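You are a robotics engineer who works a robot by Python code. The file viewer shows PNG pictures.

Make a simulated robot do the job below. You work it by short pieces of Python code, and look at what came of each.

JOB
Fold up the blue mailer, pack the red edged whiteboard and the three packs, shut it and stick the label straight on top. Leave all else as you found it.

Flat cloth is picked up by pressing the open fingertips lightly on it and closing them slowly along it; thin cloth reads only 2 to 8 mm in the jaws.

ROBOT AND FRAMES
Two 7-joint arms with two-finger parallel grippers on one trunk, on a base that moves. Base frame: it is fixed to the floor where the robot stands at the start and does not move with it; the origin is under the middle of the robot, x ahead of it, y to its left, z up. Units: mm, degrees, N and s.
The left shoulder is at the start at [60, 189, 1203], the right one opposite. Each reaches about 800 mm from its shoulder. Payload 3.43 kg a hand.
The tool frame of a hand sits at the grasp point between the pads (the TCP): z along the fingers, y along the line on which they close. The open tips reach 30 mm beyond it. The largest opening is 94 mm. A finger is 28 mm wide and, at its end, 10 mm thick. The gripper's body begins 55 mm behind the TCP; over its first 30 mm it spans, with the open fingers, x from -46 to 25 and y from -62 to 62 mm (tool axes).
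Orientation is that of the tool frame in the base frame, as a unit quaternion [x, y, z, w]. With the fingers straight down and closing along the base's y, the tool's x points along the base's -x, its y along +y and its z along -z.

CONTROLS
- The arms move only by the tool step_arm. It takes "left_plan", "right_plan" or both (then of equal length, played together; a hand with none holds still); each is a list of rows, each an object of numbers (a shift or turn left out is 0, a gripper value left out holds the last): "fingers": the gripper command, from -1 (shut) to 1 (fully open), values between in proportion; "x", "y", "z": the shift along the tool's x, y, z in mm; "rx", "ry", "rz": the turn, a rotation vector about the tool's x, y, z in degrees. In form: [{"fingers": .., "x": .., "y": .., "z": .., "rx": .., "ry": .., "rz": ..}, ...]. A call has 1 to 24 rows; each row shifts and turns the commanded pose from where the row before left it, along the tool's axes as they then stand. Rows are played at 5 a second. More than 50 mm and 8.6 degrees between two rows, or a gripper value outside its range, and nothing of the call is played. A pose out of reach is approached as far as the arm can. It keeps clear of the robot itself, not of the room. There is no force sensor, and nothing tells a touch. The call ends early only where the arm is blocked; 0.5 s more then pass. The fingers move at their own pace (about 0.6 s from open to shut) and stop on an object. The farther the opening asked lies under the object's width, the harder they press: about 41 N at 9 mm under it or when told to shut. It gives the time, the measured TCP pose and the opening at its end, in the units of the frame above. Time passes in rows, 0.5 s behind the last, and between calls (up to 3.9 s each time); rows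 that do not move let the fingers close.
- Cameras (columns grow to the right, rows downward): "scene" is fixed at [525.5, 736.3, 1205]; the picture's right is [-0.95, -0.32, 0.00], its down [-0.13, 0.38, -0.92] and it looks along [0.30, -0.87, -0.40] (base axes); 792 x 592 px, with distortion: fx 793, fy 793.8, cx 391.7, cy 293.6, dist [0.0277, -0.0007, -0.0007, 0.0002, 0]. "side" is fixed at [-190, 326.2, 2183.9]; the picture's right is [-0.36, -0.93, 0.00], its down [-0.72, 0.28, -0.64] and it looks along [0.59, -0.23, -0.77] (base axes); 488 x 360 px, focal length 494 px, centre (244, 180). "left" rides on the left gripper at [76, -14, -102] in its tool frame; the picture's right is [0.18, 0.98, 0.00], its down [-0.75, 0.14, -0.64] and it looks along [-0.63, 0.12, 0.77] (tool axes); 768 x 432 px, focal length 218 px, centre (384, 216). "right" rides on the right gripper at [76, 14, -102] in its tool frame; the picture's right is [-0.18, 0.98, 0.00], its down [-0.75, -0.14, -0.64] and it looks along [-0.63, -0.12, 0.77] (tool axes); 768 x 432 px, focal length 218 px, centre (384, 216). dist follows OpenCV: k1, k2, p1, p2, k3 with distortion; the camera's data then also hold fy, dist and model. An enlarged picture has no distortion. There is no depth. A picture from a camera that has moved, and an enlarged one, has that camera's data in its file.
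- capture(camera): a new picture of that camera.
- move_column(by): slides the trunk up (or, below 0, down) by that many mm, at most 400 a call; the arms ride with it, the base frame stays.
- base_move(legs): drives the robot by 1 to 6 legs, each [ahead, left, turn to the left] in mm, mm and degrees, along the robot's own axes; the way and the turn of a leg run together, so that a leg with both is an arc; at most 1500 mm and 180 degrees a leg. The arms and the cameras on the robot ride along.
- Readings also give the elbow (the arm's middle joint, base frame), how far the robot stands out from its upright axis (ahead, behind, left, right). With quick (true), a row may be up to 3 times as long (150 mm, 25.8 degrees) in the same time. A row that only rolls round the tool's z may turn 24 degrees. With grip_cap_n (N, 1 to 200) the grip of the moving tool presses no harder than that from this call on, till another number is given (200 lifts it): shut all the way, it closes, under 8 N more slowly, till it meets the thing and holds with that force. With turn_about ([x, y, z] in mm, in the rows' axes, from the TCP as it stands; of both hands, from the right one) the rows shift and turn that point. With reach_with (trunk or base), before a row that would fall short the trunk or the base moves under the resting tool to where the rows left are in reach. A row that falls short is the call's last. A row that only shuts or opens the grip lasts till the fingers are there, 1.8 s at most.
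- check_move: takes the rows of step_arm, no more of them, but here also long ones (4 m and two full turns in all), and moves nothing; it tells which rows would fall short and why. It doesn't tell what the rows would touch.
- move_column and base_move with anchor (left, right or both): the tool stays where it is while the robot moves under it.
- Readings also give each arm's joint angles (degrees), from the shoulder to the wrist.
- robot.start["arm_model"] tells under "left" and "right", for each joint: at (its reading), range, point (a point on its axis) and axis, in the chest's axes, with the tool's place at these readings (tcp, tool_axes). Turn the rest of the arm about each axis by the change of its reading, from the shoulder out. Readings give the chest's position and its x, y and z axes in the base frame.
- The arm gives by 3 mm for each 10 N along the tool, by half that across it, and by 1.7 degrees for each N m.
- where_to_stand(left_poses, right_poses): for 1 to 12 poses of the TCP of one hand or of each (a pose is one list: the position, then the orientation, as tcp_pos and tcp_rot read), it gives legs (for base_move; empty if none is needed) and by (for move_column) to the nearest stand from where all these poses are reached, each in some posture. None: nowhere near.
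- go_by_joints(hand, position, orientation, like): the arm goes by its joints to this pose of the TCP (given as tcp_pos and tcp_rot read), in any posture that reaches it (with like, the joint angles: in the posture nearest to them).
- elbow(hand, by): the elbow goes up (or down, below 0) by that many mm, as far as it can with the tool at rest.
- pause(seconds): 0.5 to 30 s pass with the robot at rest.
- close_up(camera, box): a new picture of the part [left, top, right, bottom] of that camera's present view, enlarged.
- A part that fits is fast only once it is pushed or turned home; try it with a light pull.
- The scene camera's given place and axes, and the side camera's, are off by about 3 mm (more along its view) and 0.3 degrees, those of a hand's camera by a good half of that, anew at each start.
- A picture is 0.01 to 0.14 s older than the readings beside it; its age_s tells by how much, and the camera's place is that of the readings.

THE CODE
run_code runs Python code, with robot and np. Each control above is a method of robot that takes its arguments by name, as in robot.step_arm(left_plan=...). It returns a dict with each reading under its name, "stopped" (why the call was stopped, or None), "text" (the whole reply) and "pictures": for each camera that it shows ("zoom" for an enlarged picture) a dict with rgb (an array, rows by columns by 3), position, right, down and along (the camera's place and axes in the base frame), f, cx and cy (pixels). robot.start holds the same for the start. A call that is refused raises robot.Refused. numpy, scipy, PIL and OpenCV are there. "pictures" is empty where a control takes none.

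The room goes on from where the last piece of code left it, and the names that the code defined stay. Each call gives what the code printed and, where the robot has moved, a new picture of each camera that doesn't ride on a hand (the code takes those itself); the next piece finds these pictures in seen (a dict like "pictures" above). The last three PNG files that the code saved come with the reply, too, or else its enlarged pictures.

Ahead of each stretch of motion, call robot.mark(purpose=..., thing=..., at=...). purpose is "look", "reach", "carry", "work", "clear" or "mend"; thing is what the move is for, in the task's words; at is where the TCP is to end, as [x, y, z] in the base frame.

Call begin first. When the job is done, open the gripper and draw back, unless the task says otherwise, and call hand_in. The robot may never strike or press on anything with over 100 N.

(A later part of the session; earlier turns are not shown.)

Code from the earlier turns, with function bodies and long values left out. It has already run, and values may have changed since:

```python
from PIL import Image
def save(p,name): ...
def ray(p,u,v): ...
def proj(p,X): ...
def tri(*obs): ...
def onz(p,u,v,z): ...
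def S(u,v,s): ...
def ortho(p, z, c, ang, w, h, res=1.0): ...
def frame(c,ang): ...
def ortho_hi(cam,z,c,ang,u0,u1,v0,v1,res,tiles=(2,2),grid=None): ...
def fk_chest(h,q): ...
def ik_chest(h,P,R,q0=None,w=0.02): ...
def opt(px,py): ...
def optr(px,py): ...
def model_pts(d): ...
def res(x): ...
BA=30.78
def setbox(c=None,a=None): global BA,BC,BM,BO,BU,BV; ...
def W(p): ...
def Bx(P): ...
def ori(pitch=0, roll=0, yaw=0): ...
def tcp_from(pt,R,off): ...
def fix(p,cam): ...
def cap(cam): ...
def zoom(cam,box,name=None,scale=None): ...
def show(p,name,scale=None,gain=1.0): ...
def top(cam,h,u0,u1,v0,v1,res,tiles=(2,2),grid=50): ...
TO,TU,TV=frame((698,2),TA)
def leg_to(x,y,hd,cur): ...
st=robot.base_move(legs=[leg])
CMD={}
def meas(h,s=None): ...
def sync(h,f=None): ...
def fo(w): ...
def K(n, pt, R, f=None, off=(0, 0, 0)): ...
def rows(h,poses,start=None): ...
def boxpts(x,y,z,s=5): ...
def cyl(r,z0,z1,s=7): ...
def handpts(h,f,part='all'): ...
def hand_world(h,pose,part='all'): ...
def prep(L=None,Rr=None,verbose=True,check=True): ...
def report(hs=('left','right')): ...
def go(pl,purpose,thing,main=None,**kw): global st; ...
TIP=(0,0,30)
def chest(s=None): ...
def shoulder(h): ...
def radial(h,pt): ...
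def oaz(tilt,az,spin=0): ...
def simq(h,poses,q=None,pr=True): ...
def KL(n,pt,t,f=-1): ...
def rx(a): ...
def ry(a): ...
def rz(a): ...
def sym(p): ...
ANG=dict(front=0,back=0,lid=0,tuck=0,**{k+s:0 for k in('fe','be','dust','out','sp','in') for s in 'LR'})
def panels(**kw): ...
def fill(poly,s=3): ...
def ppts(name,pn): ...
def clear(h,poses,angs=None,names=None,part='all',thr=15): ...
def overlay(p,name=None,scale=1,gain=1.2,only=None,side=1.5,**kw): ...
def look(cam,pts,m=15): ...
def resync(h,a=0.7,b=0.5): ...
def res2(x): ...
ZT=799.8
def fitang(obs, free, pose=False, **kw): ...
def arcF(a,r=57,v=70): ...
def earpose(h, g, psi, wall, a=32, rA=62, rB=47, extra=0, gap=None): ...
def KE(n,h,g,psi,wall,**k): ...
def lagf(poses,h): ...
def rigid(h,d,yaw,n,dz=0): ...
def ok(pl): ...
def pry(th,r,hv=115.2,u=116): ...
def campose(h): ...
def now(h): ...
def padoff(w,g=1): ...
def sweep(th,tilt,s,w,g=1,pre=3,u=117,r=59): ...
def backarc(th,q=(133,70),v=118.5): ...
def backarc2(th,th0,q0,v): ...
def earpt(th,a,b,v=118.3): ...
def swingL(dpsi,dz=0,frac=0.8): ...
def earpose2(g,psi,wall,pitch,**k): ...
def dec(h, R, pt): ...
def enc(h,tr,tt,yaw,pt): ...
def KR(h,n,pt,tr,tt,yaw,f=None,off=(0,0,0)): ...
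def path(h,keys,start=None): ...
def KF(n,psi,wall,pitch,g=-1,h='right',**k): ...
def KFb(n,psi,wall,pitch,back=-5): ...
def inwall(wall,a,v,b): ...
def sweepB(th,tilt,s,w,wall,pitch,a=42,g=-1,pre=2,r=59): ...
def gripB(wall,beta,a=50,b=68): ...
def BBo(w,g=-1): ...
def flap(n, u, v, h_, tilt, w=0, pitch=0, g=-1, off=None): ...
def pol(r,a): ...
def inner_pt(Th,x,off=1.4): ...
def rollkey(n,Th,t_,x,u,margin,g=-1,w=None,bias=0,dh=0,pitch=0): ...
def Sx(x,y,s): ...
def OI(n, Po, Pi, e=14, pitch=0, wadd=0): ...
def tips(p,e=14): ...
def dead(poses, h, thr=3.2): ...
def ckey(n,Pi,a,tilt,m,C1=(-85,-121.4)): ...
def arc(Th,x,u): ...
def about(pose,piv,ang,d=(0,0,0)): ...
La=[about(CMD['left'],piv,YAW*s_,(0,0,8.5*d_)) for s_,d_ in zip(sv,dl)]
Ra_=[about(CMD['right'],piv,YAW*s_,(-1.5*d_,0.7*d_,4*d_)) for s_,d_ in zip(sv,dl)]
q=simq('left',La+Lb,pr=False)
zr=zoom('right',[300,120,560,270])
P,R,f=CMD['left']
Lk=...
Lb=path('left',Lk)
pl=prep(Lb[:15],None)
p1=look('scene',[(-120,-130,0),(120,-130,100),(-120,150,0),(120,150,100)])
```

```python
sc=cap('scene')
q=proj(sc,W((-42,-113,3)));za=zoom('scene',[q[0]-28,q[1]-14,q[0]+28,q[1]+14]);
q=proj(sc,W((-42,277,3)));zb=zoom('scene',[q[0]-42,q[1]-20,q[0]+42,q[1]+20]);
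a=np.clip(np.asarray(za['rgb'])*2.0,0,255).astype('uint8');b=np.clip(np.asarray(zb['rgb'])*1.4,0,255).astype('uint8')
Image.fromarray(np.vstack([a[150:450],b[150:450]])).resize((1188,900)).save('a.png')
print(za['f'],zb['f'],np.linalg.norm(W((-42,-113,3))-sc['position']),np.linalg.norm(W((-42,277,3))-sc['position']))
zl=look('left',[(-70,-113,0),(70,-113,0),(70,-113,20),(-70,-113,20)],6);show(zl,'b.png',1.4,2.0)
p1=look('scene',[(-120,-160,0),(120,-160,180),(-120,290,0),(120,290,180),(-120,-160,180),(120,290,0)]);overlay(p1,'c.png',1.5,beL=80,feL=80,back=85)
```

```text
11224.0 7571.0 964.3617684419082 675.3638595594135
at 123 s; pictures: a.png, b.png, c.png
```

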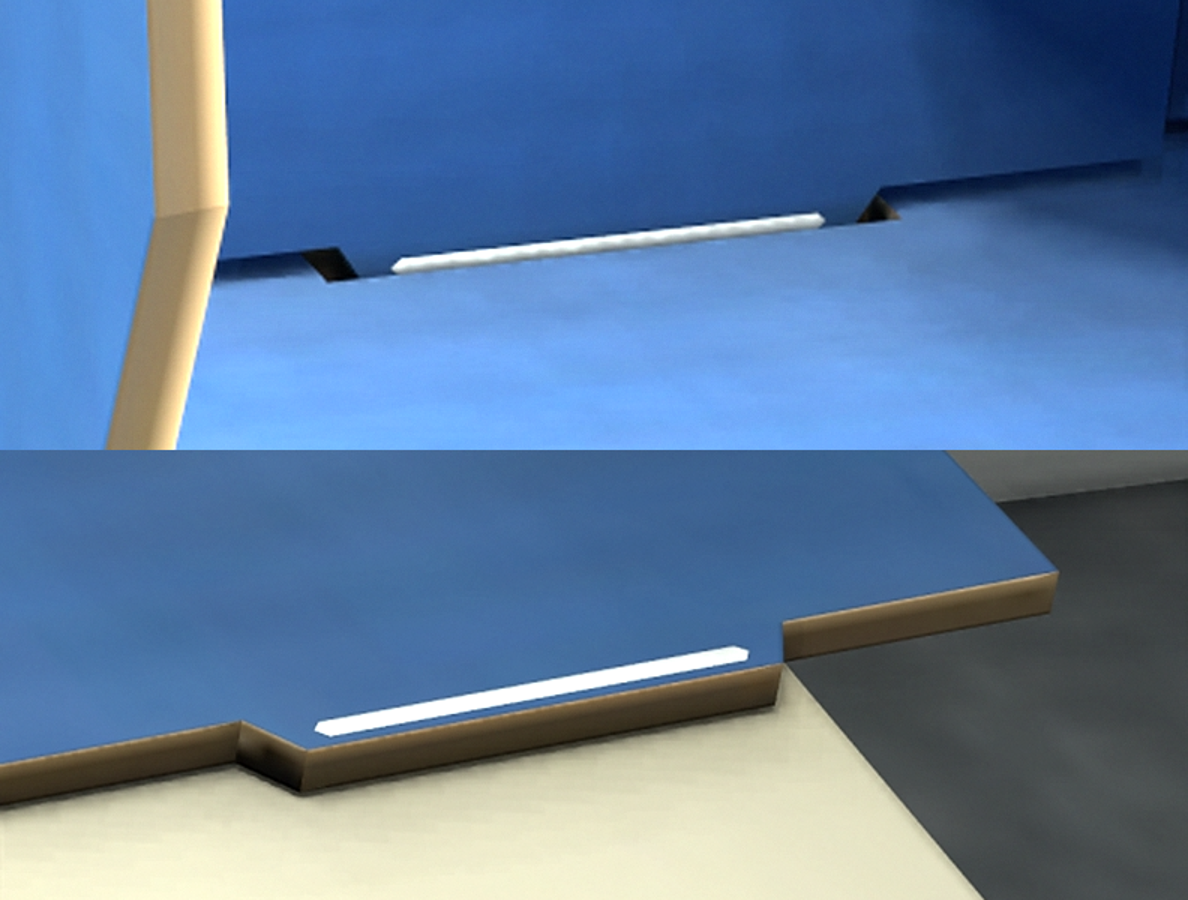

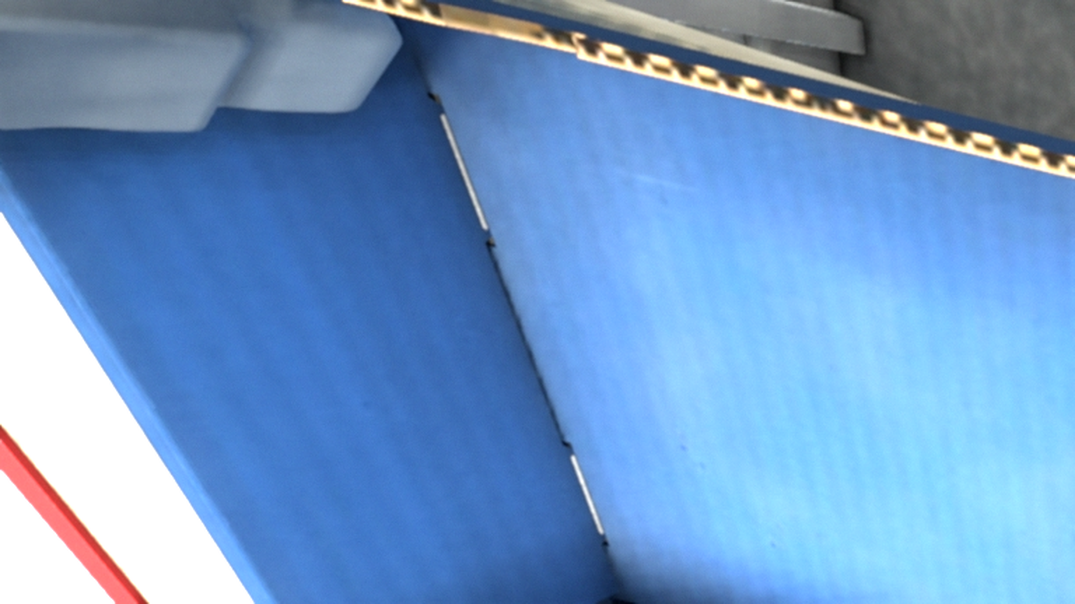

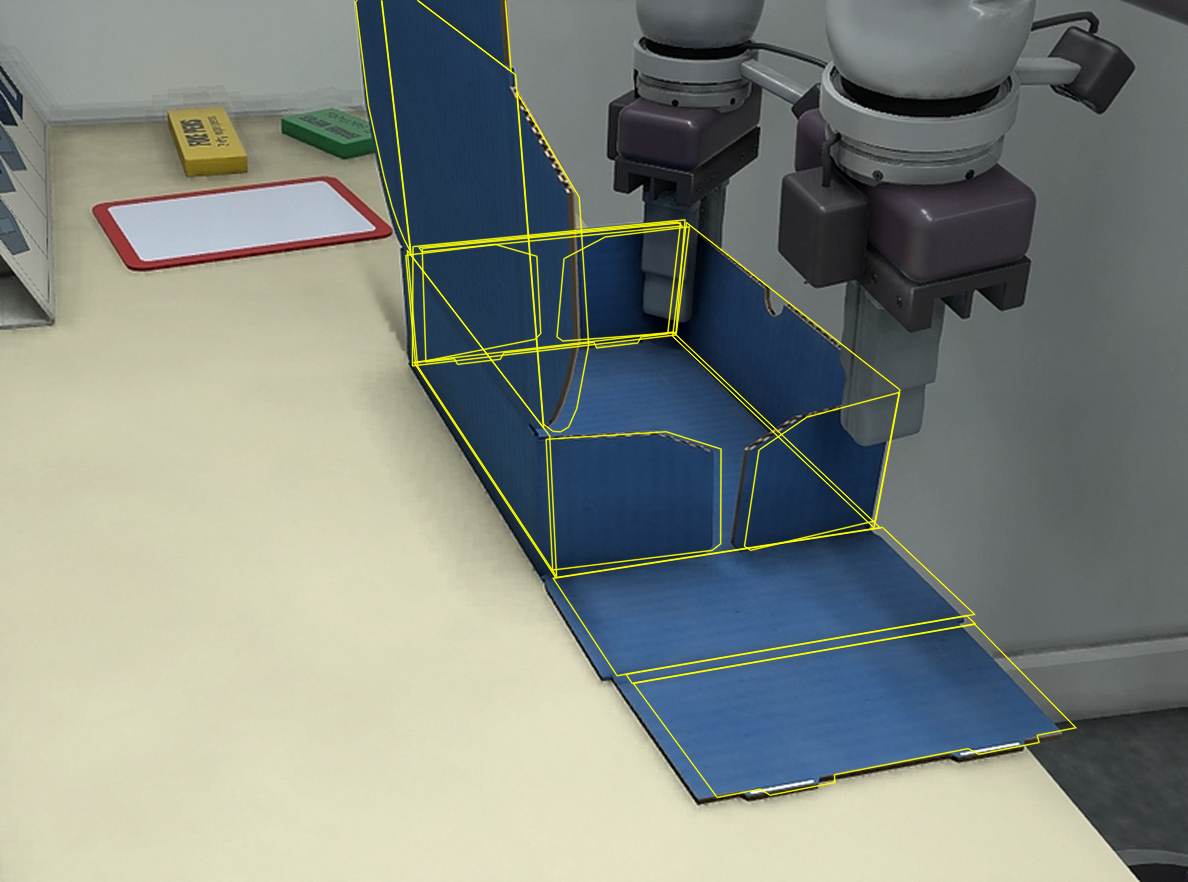

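```python
obs=[(zb,(1057/1.5,(572-450)/1.5+150),'inL',(-77.7,72.5,1.4)),(zb,(241/1.5,(721-450)/1.5+150),'inL',(-29,72.5,1.4)),
(p1,Sx(700,799,1.5),'inL',(77.7,72.5,1.4)),(p1,Sx(604,678,1.5),'outL',(85,76,1.4)),(p1,Sx(410,366,1.5),'base',(85.1,-118,-1)),
(za,(881/1.5,187/1.5+150),'inR',(-60,72.5,-1.4)),(za,(340/1.5,247/1.5+150),'inR',(-29,72.5,-1.4)),(p1,Sx(512,88,1.5),'dustL',(156,0,0)),(p1,Sx(572,194,1.5),'dustL',(133,65,0))]
ANG.update(beL=80,feL=80,back=85,spR=96,inR=84)
x=fitang(obs,['back'],True)
setbox(W((x[1],x[2],0))[:2],BA+x[3]);ANG.update(back=x[0])
print(BA,[round((W(p)-TO)@TU+127.5,1) for p in [(-85,-120,0),(-85,120,0),(-78,275,0)]])
Lk=[KR('left',3,(-58,250,80),-5,-24,0,fo(0),TIP),flap(4,-85,298,12,43,0,6,g=1),flap(4,-81.5,254,-37,45,0,6,g=1)]
Lb=path('left',Lk)
lift=[(-81,253.5,-25,45,6),(-80.5,252,-8,45,6),(-79,248,11,45,5),(-73,239,33,45,4),(-62,227,54,45,3),(-48,*pol(115,39),44,2),(-33,*pol(112,51),42,1),(-20,*pol(109,64),40,0),(-10,*pol(107,77),38,0),(-5,*pol(106,88),36,0),(-4,*pol(105,97),35,0),(-4,*pol(104.5,101),35,0)]
Lk2=[flap(1,u,v,h_,t_,0,p_,g=1) for u,v,h_,t_,p_ in lift]
ps=Lb+path('left',Lk2,start=Lb[-1])
tb=[(hand_world('left',p)-TO)@np.array([TU,TV,[0,0,1]]).T for p in ps]
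print('nearest u to table below h=3:',[round(t_[t_[:,2]<ZT+3][:,0].max()) for t_ in tb if (t_[:,2]<ZT+3).any()])
clear('left',Lb,None,['inL','outL'],thr=12)
pl=prep(ps,None);print(np.round(simq('left',ps,pr=False))[::3])
```

```text
{'back': np.float64(86.3), 'du': np.float64(3.2), 'dv': np.float64(-0.1), 'dyaw': np.float64(-0.7)} res mm [-0.2 -0.2  1.1 -0.3 -0.5 -0.2 -0.6 -0.9 -0.7  0.5 -0.4  0.3  1.2  0.1
  0.4  1.1 -0.2  0.5]
33.32970519270395 [np.float64(5.5), np.float64(-12.2), np.float64(-16.7)]
nearest u to table below h=3: [-139, -138, -135, -133, -131, -130, -131, -129]
9 tip [-81. 271. -36.] {'inL': 6.2}
10 tip [-81. 261. -44.] {'inL': 4.9}
rows 23 hand gap min 152 at 22
left max step 33.7 mm 6.6 deg lowest body h -19
every row is in reach
[[ 13.  47.   6. 119.  36.  20. -42.]
 [ 37.  51.  13. 110.  52.  33. -83.]
 [ 51.  70.  12.  94.  47.  46. -94.]
 [ 47.  76.  14.  89.  54.  45. -98.]
 [ 46.  72.  15.  93.  56.  45. -99.]
 [ 40.  62.  14. 102.  56.  46. -91.]
 [ 25.  53.  11. 107.  61.  44. -78.]
 [ 13.  49.  11. 110.  69.  37. -73.]]
at 123 s; pictures: scene, side
```

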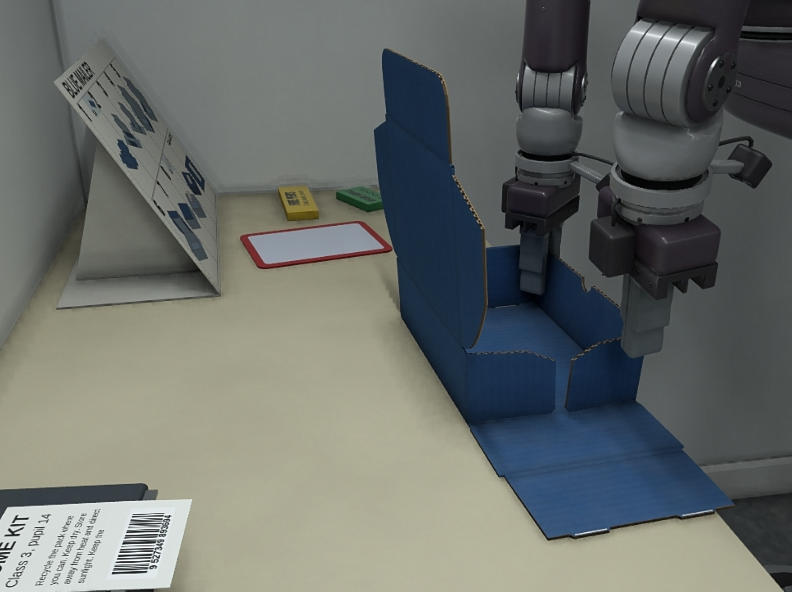

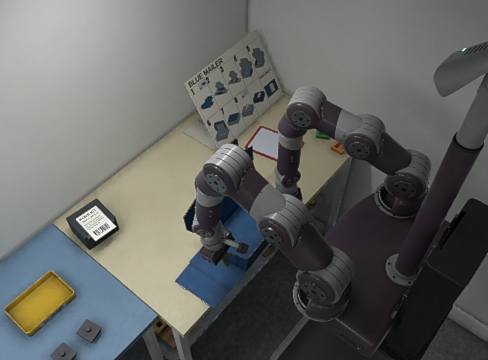

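```python
piv=W((-76,-118,0));YAW=1.4
Ra_=[about(CMD['right'],piv,YAW*s_) for s_ in (0.2,0.5,0.8,1)]
setbox((piv+rz(YAW)@(BO-piv))[:2],BA+YAW)
Lk=[KR('left',3,(-60,250,80),-5,-24,0,fo(0),TIP),flap(4,-85,298,12,43,0,6,g=1),flap(4,-81,254,-37,45,0,6,g=1)]
Lb=path('left',Lk)
pl=prep(Lb[:8],Ra_)
if ok(pl): go(pl,'reach','blue mailer (left side wall)',main='left')
z1=look('left',[(-100,300,-40),(-40,300,10),(-100,200,0),(0,200,0)],25);overlay(z1,'a.png',1.3,only=['inL','outL'])
p1=look('scene',[(-120,-160,0),(120,-160,180),(-120,290,0),(120,290,180),(-120,-160,180),(120,290,0)]);overlay(p1,'c.png',1.5)
```

```text
rows 8 hand gap min 180 at 0
left max step 34.8 mm 6.6 deg lowest body h 17
right max step 0.1 mm 0.4 deg lowest body h 107
every row is in reach
left box [-85.  319.8   7.4] meas-cmd [ 1.  -0.2 -4.3] [-0.4 -0.1 -0.7] grip 0.1 q [ 52.  72.  16.  90.  49.  46. -97.]
right box [ -78.7 -109.9   55.6] meas-cmd [5.2 0.3 0.4] [ 1.  -1.1 -0.5] grip 20.7 q [-18.  57.   4. 119. 136.  -2. -75.]
at 125 s; pictures: scene, side, a.png, c.png
```

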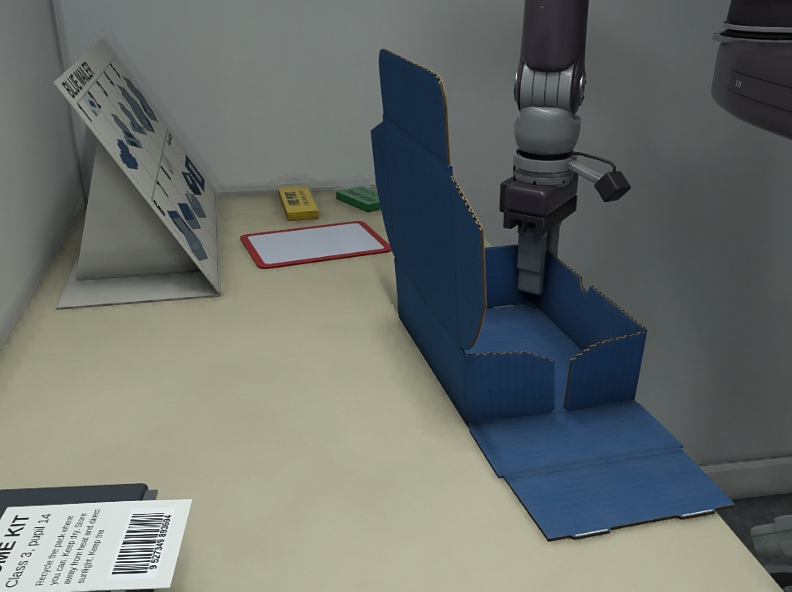

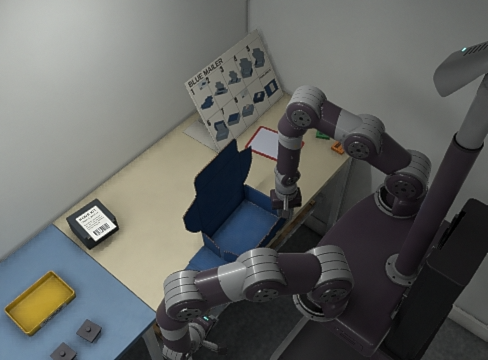

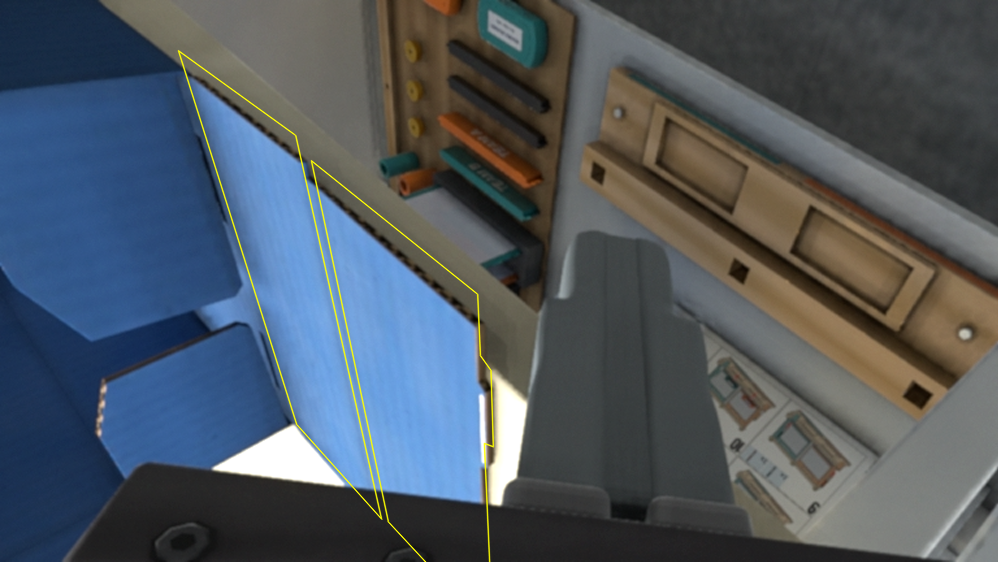

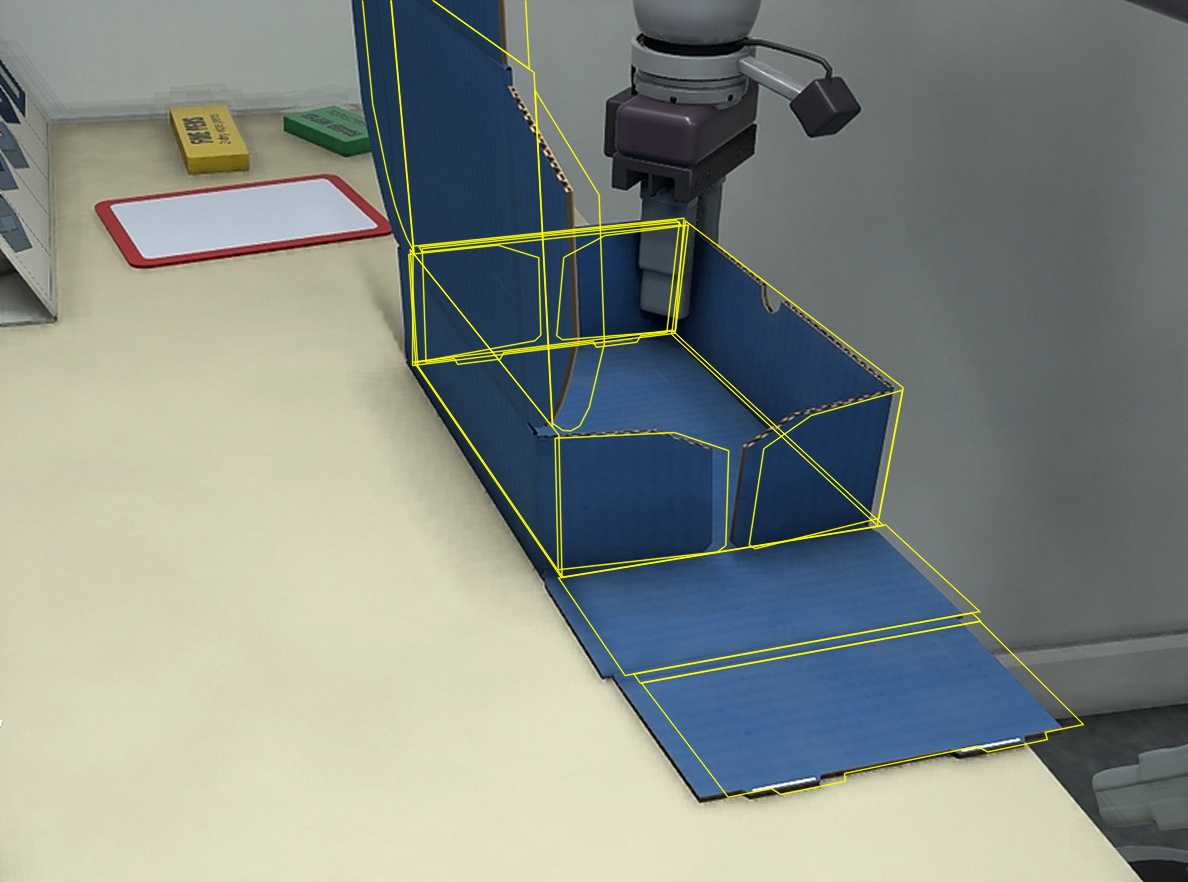

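```python
z2=look('left',[(-90,290,0),(-30,290,0),(-90,250,0),(-30,250,0)],8);show(z2,'a.png',1.4,1.2)
obs=[(z1,Sx(477,325,1.3),'inL',(-77.7,72.5,1.4)),(z1,Sx(186,74,1.3),'outL',(-85,0,1.4)),(z1,Sx(300,163,1.3),'outL',(-85,76,1.4)),
(p1,Sx(700,797,1.5),'inL',(77.7,72.5,1.4)),(p1,Sx(1061,726,1.5),'inL',(-77.7,72.5,1.4)),(p1,Sx(604,676,1.5),'outL',(85,76,1.4)),(p1,Sx(406,362,1.5),'base',(85.1,-118,-1)),
(p1,Sx(511,87,1.5),'dustL',(156,0,0)),(p1,Sx(569,192,1.5),'dustL',(133,65,0)),(p1,Sx(893,388,1.5),'front',(74.7,117.2,0))]
x=fitang(obs,['back','front'],True)
setbox(W((x[2],x[3],0))[:2],BA+x[4]);ANG.update(back=x[0],front=x[1])
for px in [(495,372),(527,402)]: print('edge',Bx(onz(z1,*Sx(*px,1.3),ZT)).round(1),((onz(z1,*Sx(*px,1.3),ZT)-TO)@TU).round(1))
print('flap corner',Bx(onz(z1,*Sx(477,325,1.3),ZT+2.9)).round(1))
print(BA,[round((W(p)-TO)@TU+127.5,1) for p in [(-85,-120,0),(-85,120,0),(-78,275,0)]])
P_,R_=now('left');print(Bx(P_+R_@np.array(BBo(0,1))),Bx(CMD['left'][0]+CMD['left'][1]@np.array(BBo(0,1))))
P_,R_=now('right');print(tips((P_,R_,fo(st['right_grip_width']))),tips((P_,R_,fo(st['right_grip_width'])),-14))
```

```text
{'back': np.float64(86.2), 'front': np.float64(86.9), 'du': np.float64(4.9), 'dv': np.float64(-2.2), 'dyaw': np.float64(-1.0)} res mm [-0.1  0.3 -0.5 -0.6  0.3  0.2 -0.  -0.6 -0.1  0.5 -0.5 -1.1 -0.1  1.7
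 -0.1  1.   0.4  0.7 -0.  -0.1]
edge [-63.9 277.9   0. ] -130.2
edge [-62.9 290.2   0. ] -130.2
flap corner [-78.2 275.1   2.9]
33.74594890374864 [np.float64(8.4), np.float64(-11.0), np.float64(-16.6)]
[-92.45568452 291.48744219  -7.95026665] [-94.25078837 292.58253227  -2.8307148 ]
(array([ -78.4, -124.5,   28. ]), array([ -62.9, -110.8,   27.2]), 20.7) (array([ -96.9, -103.4,   27.8]), array([-81.4, -89.8,  27. ]), 20.7)
at 125 s; pictures: a.png
```

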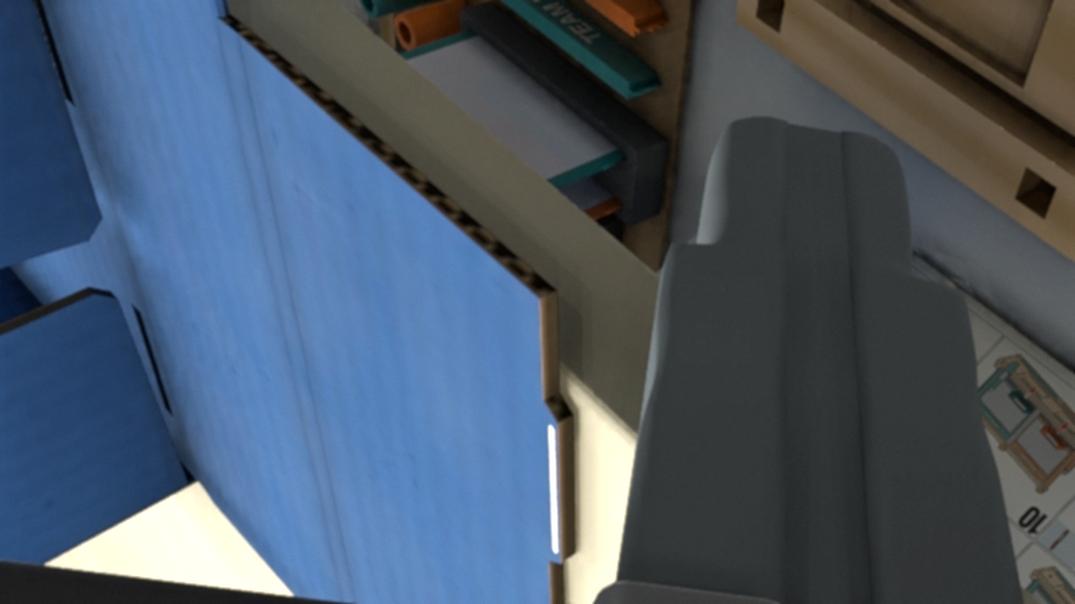

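```python
def tclear(h,ps):
    tb=[(hand_world(h,p)-TO)@np.array([TU,TV,[0,0,1]]).T for p in ps]
    return [round(-130.2-t_[t_[:,2]<ZT+3][:,0].max(),1) for t_ in tb if (t_[:,2]<ZT+3).any()]
Lk=[flap(3,-85.5,258,-31,45,0,2,g=1)]
lift=[(-85.5,257,-20,45,2),(-85.5,255,-5,45,2),(-85,250,14,45,2),(-79,240,35,45,2),(-66,227,54,45,2),(-50,*pol(115,39),44,2),(-34,*pol(112,51),42,1),(-20,*pol(109,64),40,0),(-10,*pol(107,77),38,0),(-5,*pol(106,88),36,0),(-4,*pol(105,97),35,0),(-4,*pol(104.5,101),35,0)]
Lk2=[flap(1,u,v,h_,t_,0,p_,g=1) for u,v,h_,t_,p_ in lift]
Lb=path('left',Lk);ps=Lb+path('left',Lk2,start=Lb[-1])
print(tclear('left',ps));clear('left',Lb,None,['inL','outL'],thr=12)
pl=prep(Lb,None)
if ok(pl): go(pl,'reach','blue mailer (left side wall)')
z2=look('left',[(-95,300,0),(-30,300,0),(-95,240,-35),(-30,240,0)],8);show(z2,'a.png',1.4,1.3)
P_,R_=now('left');print(Bx(P_+R_@np.array(BBo(0,1))),tclear('left',[(P_,R_,-1)]))
```

```text
[np.float64(14.0), np.float64(8.3), np.float64(3.3), np.float64(3.8), np.float64(5.8), np.float64(5.5)]
0 tip [-91. 289. -19.] {'inL': 11.8}
1 tip [-88. 275. -30.] {'inL': 5.3}
2 tip [-85. 265. -38.] {'inL': 4.2}
rows 3 hand gap min 313 at 2
left max step 18.3 mm 1.9 deg lowest body h -11
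every row is in reach
left box [-82.9 285.3 -21.6] meas-cmd [ 3.1 -1.  -4.7] [-0.2 -0.2 -0.4] grip 0.1 q [ 45.  77.  16.  86.  51.  46. -92.]
right box [ -81.5 -109.    55.6] meas-cmd [5.4 0.5 0.4] [ 1.1 -1.1 -0.5] grip 21.0 q [-18.  57.   4. 119. 136.  -2. -75.]
[-81.92040338 258.32932929 -35.64576779] [np.float64(-0.9)]
at 126 s; pictures: scene, side, a.png
```

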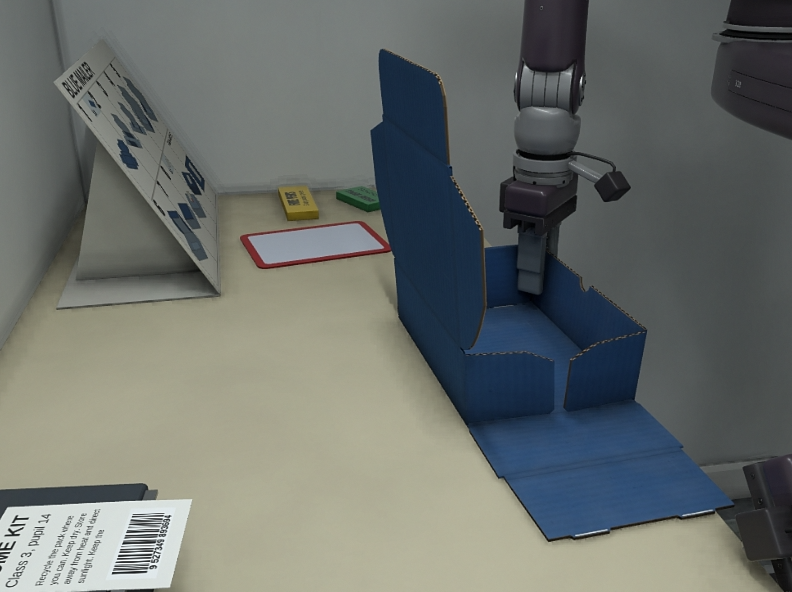

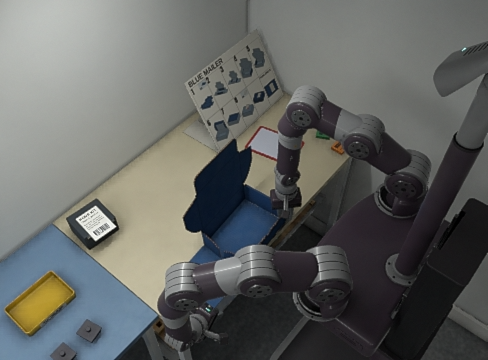

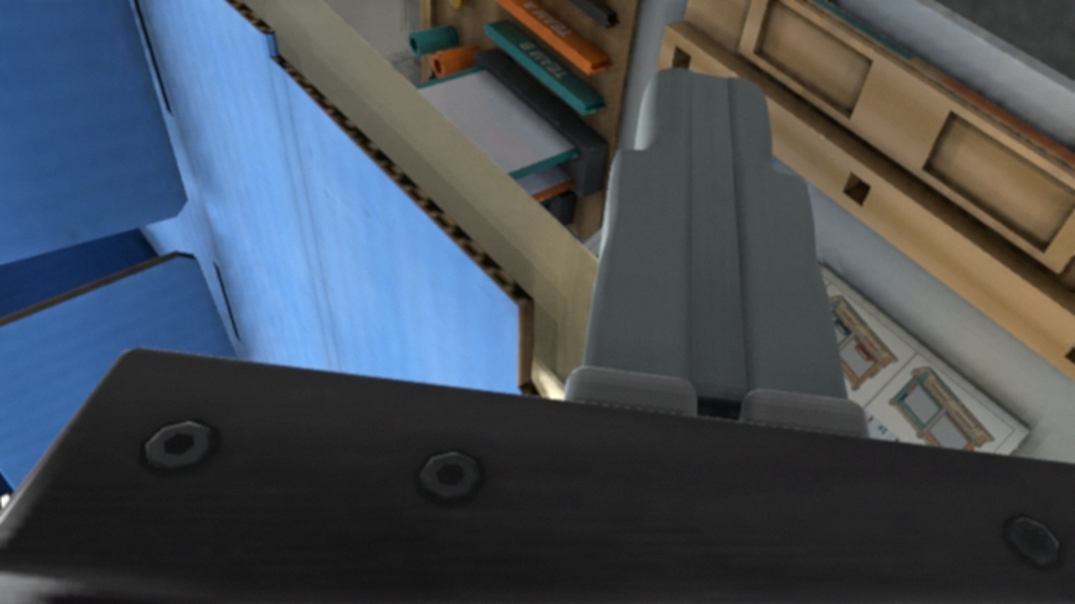

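```python
lift=[(-88,257.5,-20,45,2),(-87.5,255,-5,45,2),(-86.5,250,14,45,2),(-80,240,35,45,2),(-67,227,54,45,2),(-51,*pol(115,39),44,2),(-35,*pol(112,51),42,1),(-21,*pol(109,64),40,0),(-11,*pol(107,77),38,0),(-6,*pol(106,88),36,0),(-5,*pol(105,96),35,0),(-5,*pol(104.5,100),35,0)]
Lk2=[flap(1,u,v,h_,t_,0,p_,g=1) for u,v,h_,t_,p_ in lift]
pl=prep(Lk2,None)
print(tclear('left',pl['left']))
clear('left',pl['left'],None,['dustL','lid'],thr=25)
if ok(pl):
    go(pl,'work','blue mailer (left side wall)')
    z1=look('left',[(-110,140,0),(90,140,0),(-110,40,140),(90,40,140),(-110,140,100)],15);overlay(z1,'a.png',1.3,only=['inL','outL','spL','feL','front'],outL=90,spL=20,inL=15,feL=90)
    p1=look('scene',[(-120,-160,0),(120,-160,180),(-120,160,0),(120,160,180),(-120,-160,180),(120,160,0)]);overlay(p1,'c.png',1.5,outL=90,spL=20,inL=15,feL=90,beL=90)
    show(cap('right'),'b.png',1.4,1.5)
```

```text
rows 12 hand gap min 156 at 11
left max step 31.5 mm 2.2 deg lowest body h 0
every row is in reach
[np.float64(6.3), np.float64(7.8), np.float64(7.0)]
left box [ -2.5 129.3 121.1] meas-cmd [ 2.5  2.  -2.2] [-0.  -0.1 -0.5] grip 0.1 q [ 12.  46.  17. 106.  69.  38. -73.]
right box [ -79.7 -107.5   58.1] meas-cmd [7.2 1.9 2.9] [ 0.8 -1.6 -1. ] grip 21.1 q [-18.  55.   7. 117. 133.  -2. -71.]
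at 129 s; pictures: scene, side, a.png, c.png, b.png
```

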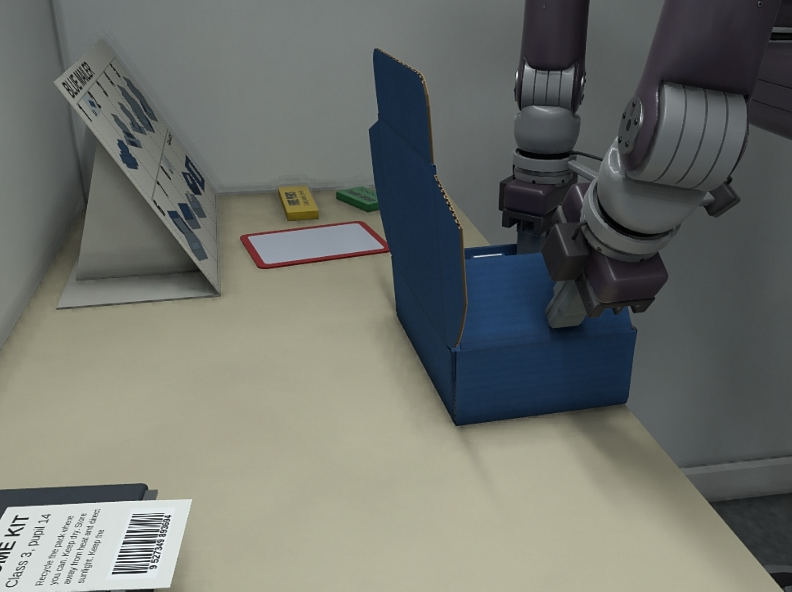

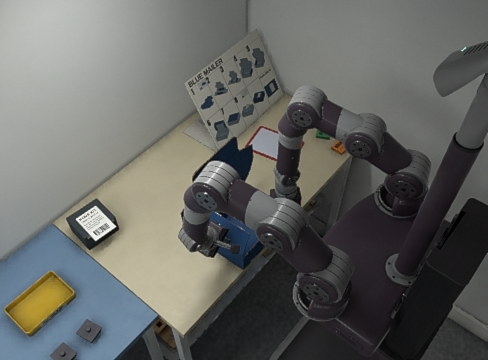

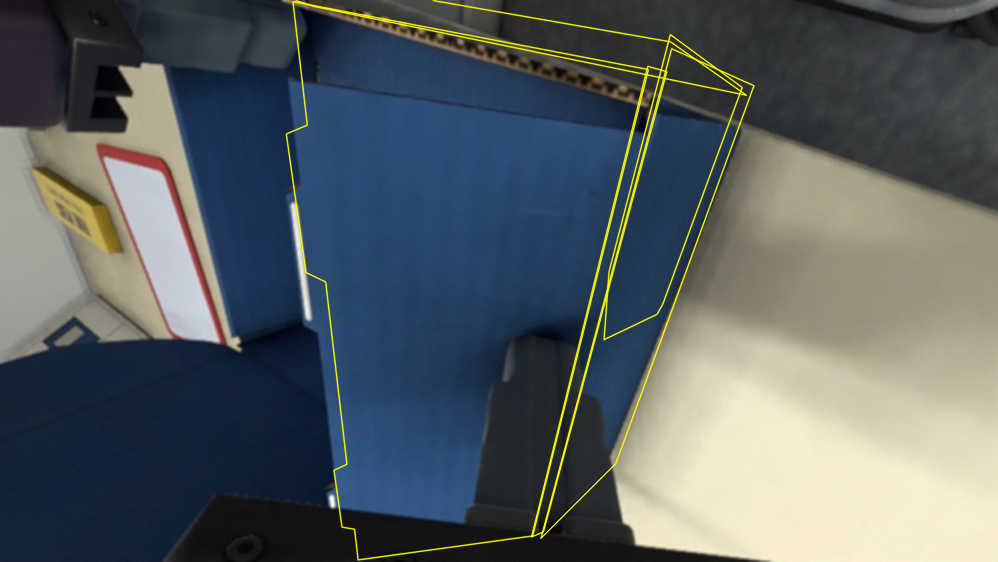

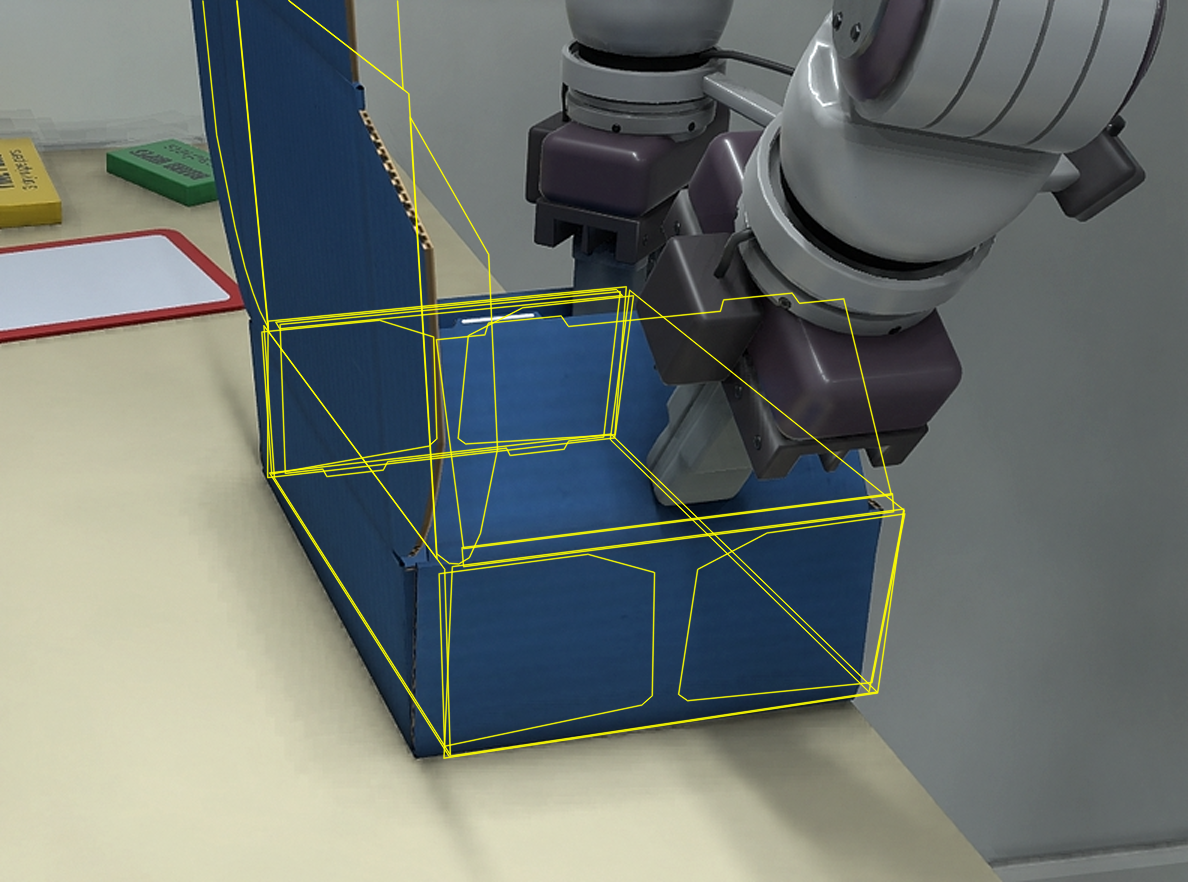

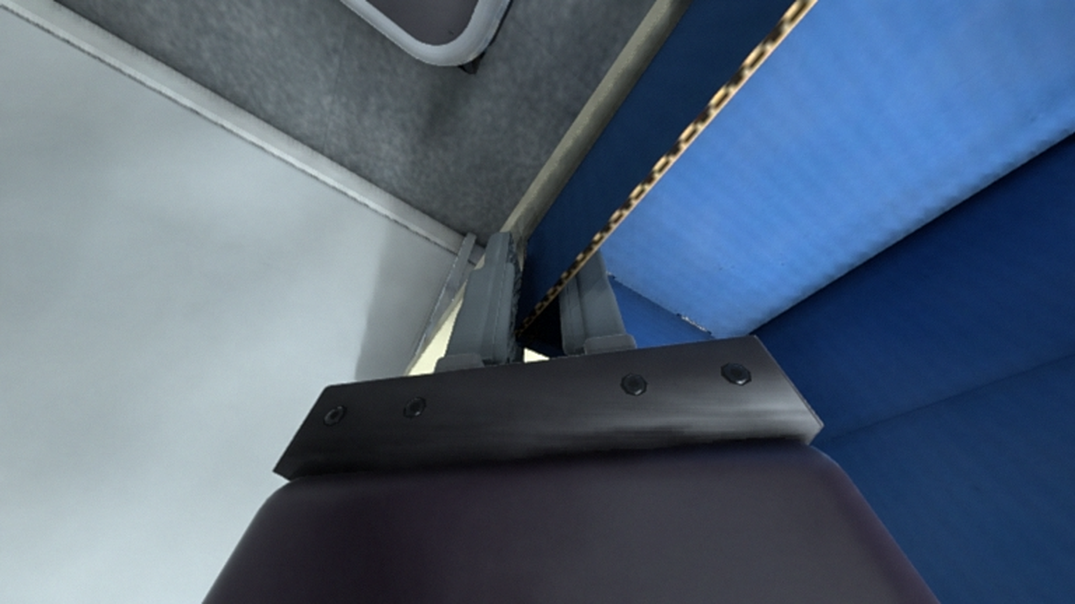

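```python
obs=[(p1,Sx(418,757,1.5),'outL',(85,0,-1.4)),(p1,Sx(858,701,1.5),'outL',(-85,0,-1.4)),(p1,Sx(418,563,1.5),'outL',(85,76,-1.4)),(p1,Sx(882,508,1.5),'outL',(-85,76,-1.4)),
(p1,Sx(262,474,1.5),'base',(85.1,-118,-1)),(p1,Sx(362,113,1.5),'dustL',(156,0,0)),(p1,Sx(429,247,1.5),'dustL',(133,65,0)),(p1,Sx(497,318,1.5),'inL',(44.5,74.5,-1.4)),
(z1,Sx(289,81,1.3),'inL',(-77.7,72.5,-1.4)),(z1,Sx(741,124,1.3),'outL',(-85,0,-1.4)),(z1,Sx(656,110,1.3),'outL',(-85,76,-1.4)),(z1,Sx(301,261,1.3),'inL',(-44.5,74.5,-1.4))]
x=fitang(obs,['outL','spL','inL','back'],True,outL=90,spL=20,inL=15)
setbox(W((x[4],x[5],0))[:2],BA+x[6]);ANG.update(outL=x[0],spL=x[1],inL=x[2],back=x[3],feL=90,beL=90)
overlay(p1,'c.png',1.5)
z2=look('left',[(-95,125,70),(-60,125,70),(-95,100,85),(-60,100,85)],8);show(z2,'a.png',1.4,1.8)
z3=look('scene',[(95,125,0),(60,125,0),(95,110,95),(60,110,95)],8);overlay(z3,'b.png',1.3,1.8,only=['outL','back','base'],side=-1.4)
for h in ('left','right'):
    P_,R_=now(h);print(h,Bx(P_).round(1),Bx(CMD[h][0]).round(1))
P_,R_=now('left');print(Bx(P_+R_@np.array(BBo(0,1))))
print(BA,[round((W(p)-TO)@TU+130,1) for p in [(-85,-120,0),(-85,120,0)]])
```

```text
{'outL': np.float64(91.0), 'spL': np.float64(23.9), 'inL': np.float64(6.2), 'back': np.float64(85.9), 'du': np.float64(6.5), 'dv': np.float64(-3.9), 'dyaw': np.float64(-2.0)} res mm [-2.5 -0.4 -1.7 -0.8 -0.4 -0.1 -1.8  1.7 -1.7  0.   0.1  0.3  0.1  1.1
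  1.2 -0.9  0.7 -2.6  1.6  0.4  0.5 -0.9  0.5 -0.3]
left [-12.  131.9 120.7] [-16.1 130.7 123.3]
right [ -82.3 -107.1   59.4] [ -89.7 -108.8   55.2]
[-11.33214387 106.54268458 101.93011107]
31.76568132642774 [np.float64(13.4), np.float64(2.3)]
at 129 s; pictures: c.png, a.png, b.png
```

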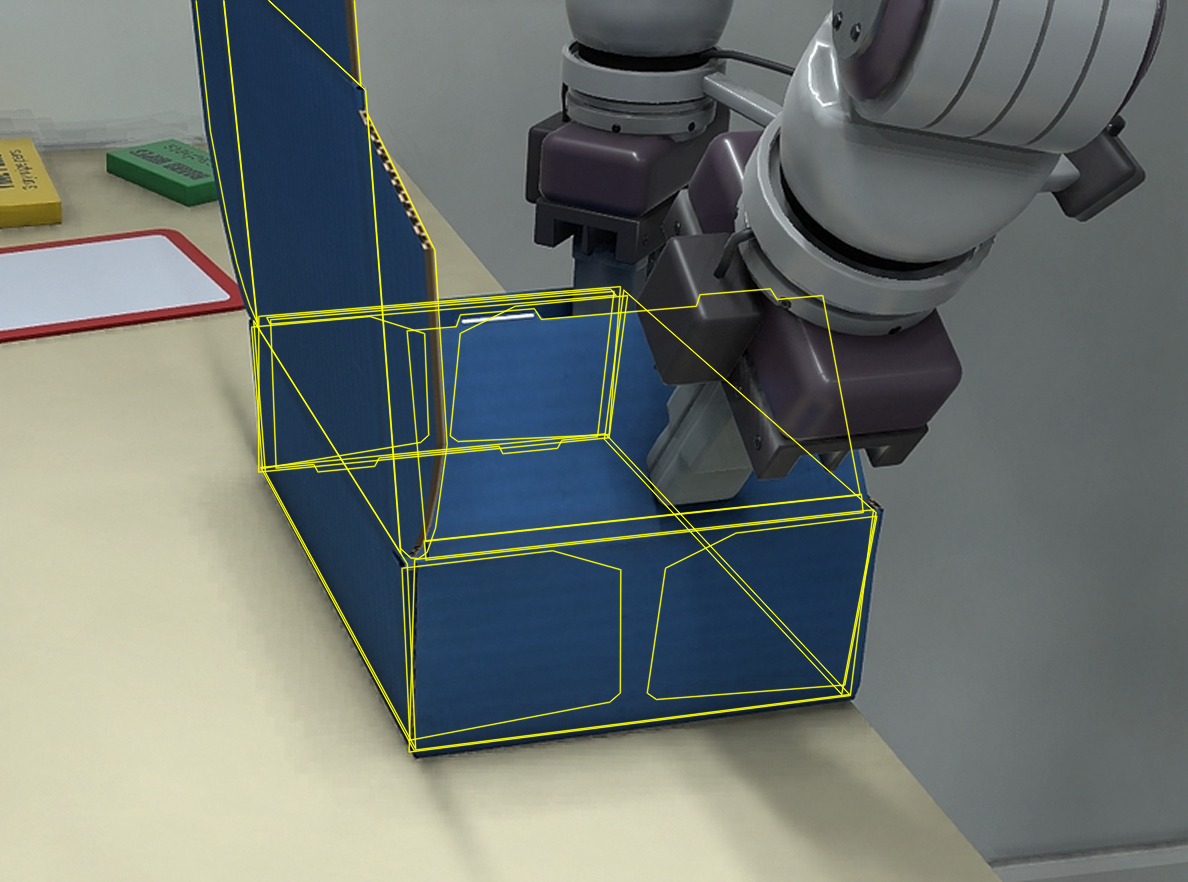

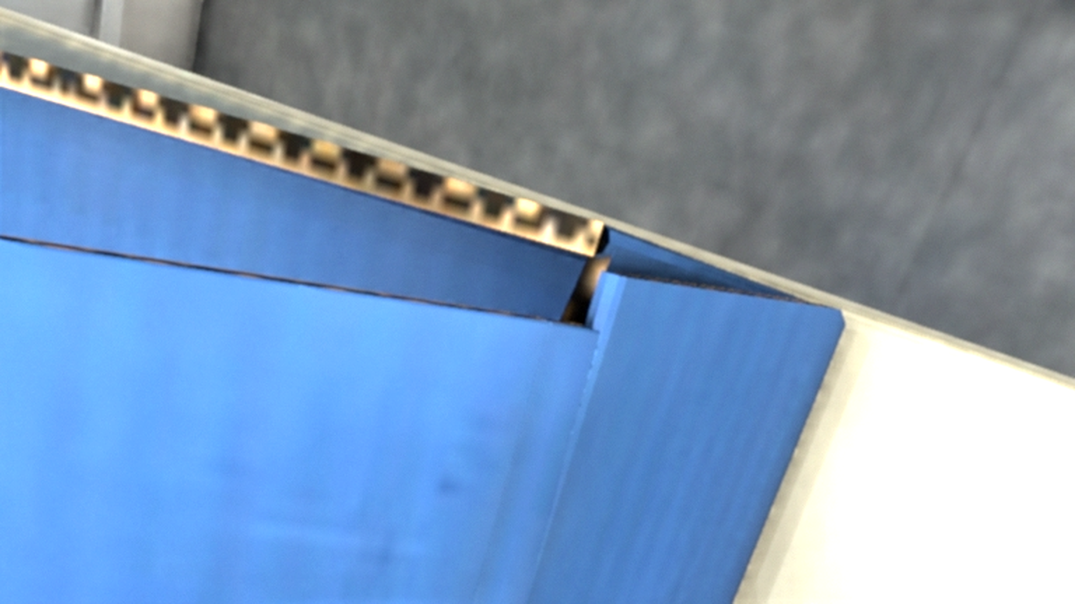

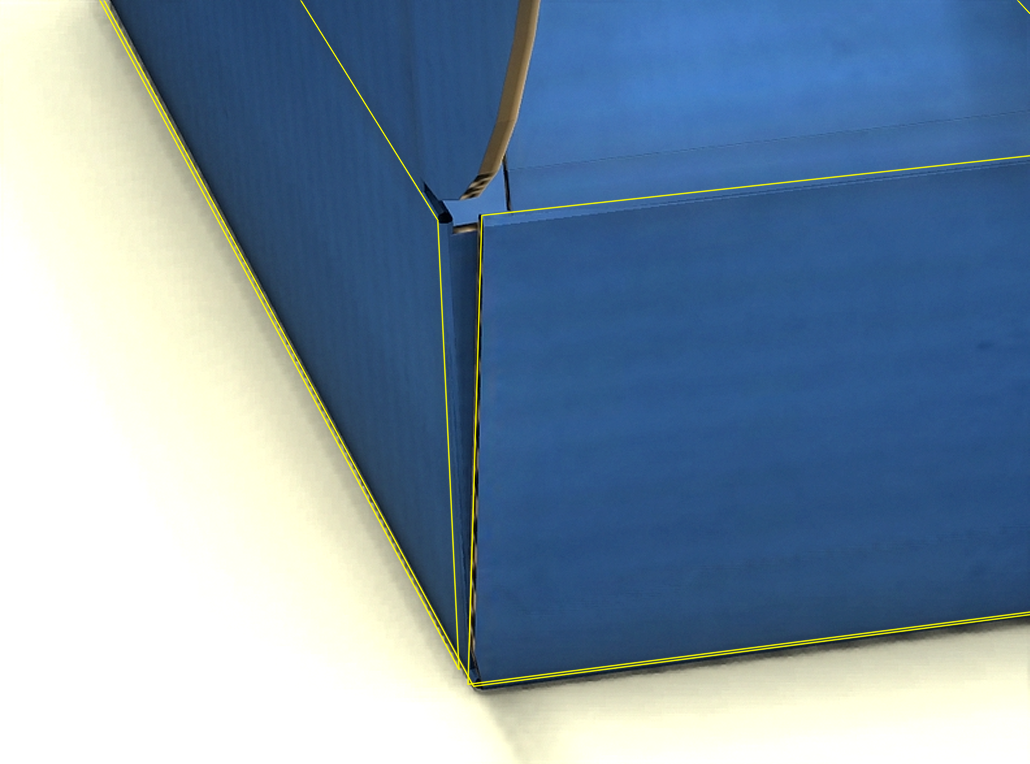

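```python
def ipt(Th,x,lean=0):
    s1=np.radians(min(Th-97,98));T=np.radians(Th)
    return np.array([120+lean-6.5*np.sin(s1),77.5+6.5*np.cos(s1)])+x*np.array([np.cos(T),np.sin(T)])+1.4*np.array([np.sin(T),-np.cos(T)])
def rk(n,Th,t_,x,u,margin=None,w=None,lean=0,pitch=0,g=1,dv=-1.2,dh=1.0):
    tt=np.radians(t_)
    p=ipt(Th,x+10,lean)+10*np.array([np.cos(tt),-np.sin(tt)]) if Th<180-t_ else ipt(Th,x,lean)
    if w is None: w=(121.4+margin-p[0])/np.cos(tt)
    p=p+[dv,dh]
    return K(n,(u,g*p[0],p[1]),ry(-pitch)@ori(0,-g*t_,0),fo(w),(0,-g*w/2,30))
seq=[(2,130,35,14,-14,None,24,-1,0),(1,141,34,21,-14,None,34,-1,0),(1,153,32,26,-13,None,42,-1,0),(1,165,29,30,-13,None,46,0,-1),(1,178,26,30,-12,4,None,1.5,-2),(1,191,22,29,-12,3.5,None,2,-3),
(1,204,18,29,-11,3,None,2,-4),(1,217,14,30,-11,2.5,None,1.5,-5),(1,229,10,34,-10,2,None,1,-5),(1,239,6,41,-10,2,None,.5,-6),(1,246,3,48,-10,1.5,None,0,-6)]
ks=[rk(n,Th,t_,x,u,m,w,l,p) for n,Th,t_,x,u,m,w,l,p in seq]
pp=path('left',ks)
for p in pp: print(tips(p,0))
Lp=dead(lagf(pp,'left'),'left',3.0);print([round((p[2]+1)*47,1) for p in Lp])
pl=prep(Lp,None);print(np.round(simq('left',pp,pr=False)))
clear('left',pp,None,['dustL','lid','back','front'],thr=25)
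```

```text
(array([-14.6, 111.1,  98. ]), array([-14.7, 120.9,  91.2]), 12.0)
(array([-14. , 108.1,  97.5]), array([-14. , 127.8,  83.7]), 24.0)
(array([-14. ,  98.4,  98.2]), array([-14. , 126.6,  79.2]), 34.0)
(array([-13. ,  89.9,  95.2]), array([-13. , 125.5,  72.9]), 42.0)
(array([-13. ,  84.2,  90.1]), array([-13.4, 124.4,  67.8]), 46.0)
(array([-12. ,  83.9,  82. ]), array([-12.7, 124.2,  62.3]), 44.8)
(array([-12. ,  85.6,  73.9]), array([-12.8, 123.7,  58.5]), 41.1)
(array([-11. ,  87.3,  67.1]), array([-11.8, 123.2,  55.4]), 37.7)
(array([-11. ,  89.1,  60.7]), array([-11.7, 122.7,  52.3]), 34.7)
(array([-10. ,  90. ,  52.9]), array([-10.5, 122.2,  47.2]), 32.7)
(array([-10. ,  90.5,  43.2]), array([-10.3, 122.2,  39.9]), 31.8)
(array([-10. ,  91.6,  34.3]), array([-10.2, 121.7,  32.7]), 30.2)
[0.0, 12.0, 24.0, 34.0, 42.0, 46.0, 46.0, 41.1, 37.7, 34.7, 34.7, 34.7, 30.2]
rows 13 hand gap min 86 at 11
left max step 8.5 mm 4.1 deg lowest body h 113
every row is in reach
[[ 12.  47.  17. 105.  68.  38. -73.]
 [ 12.  48.  17. 104.  67.  38. -72.]
 [ 11.  48.  17. 105.  68.  37. -72.]
 [  9.  48.  17. 105.  69.  34. -71.]
 [  7.  48.  16. 105.  67.  32. -67.]
 [  5.  50.  14. 105.  63.  29. -62.]
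 [  3.  51.  12. 105.  58.  26. -54.]
 [  1.  52.  10. 105.  50.  24. -45.]
 [ -2.  54.   7. 105.  41.  22. -34.]
 [ -4.  56.   5. 105.  32.  20. -23.]
 [ -6.  58.   4. 104.  20.  20.  -9.]
 [ -8.  60.   3. 103.  12.  20.  -0.]]
at 129 s; pictures: scene, side
```

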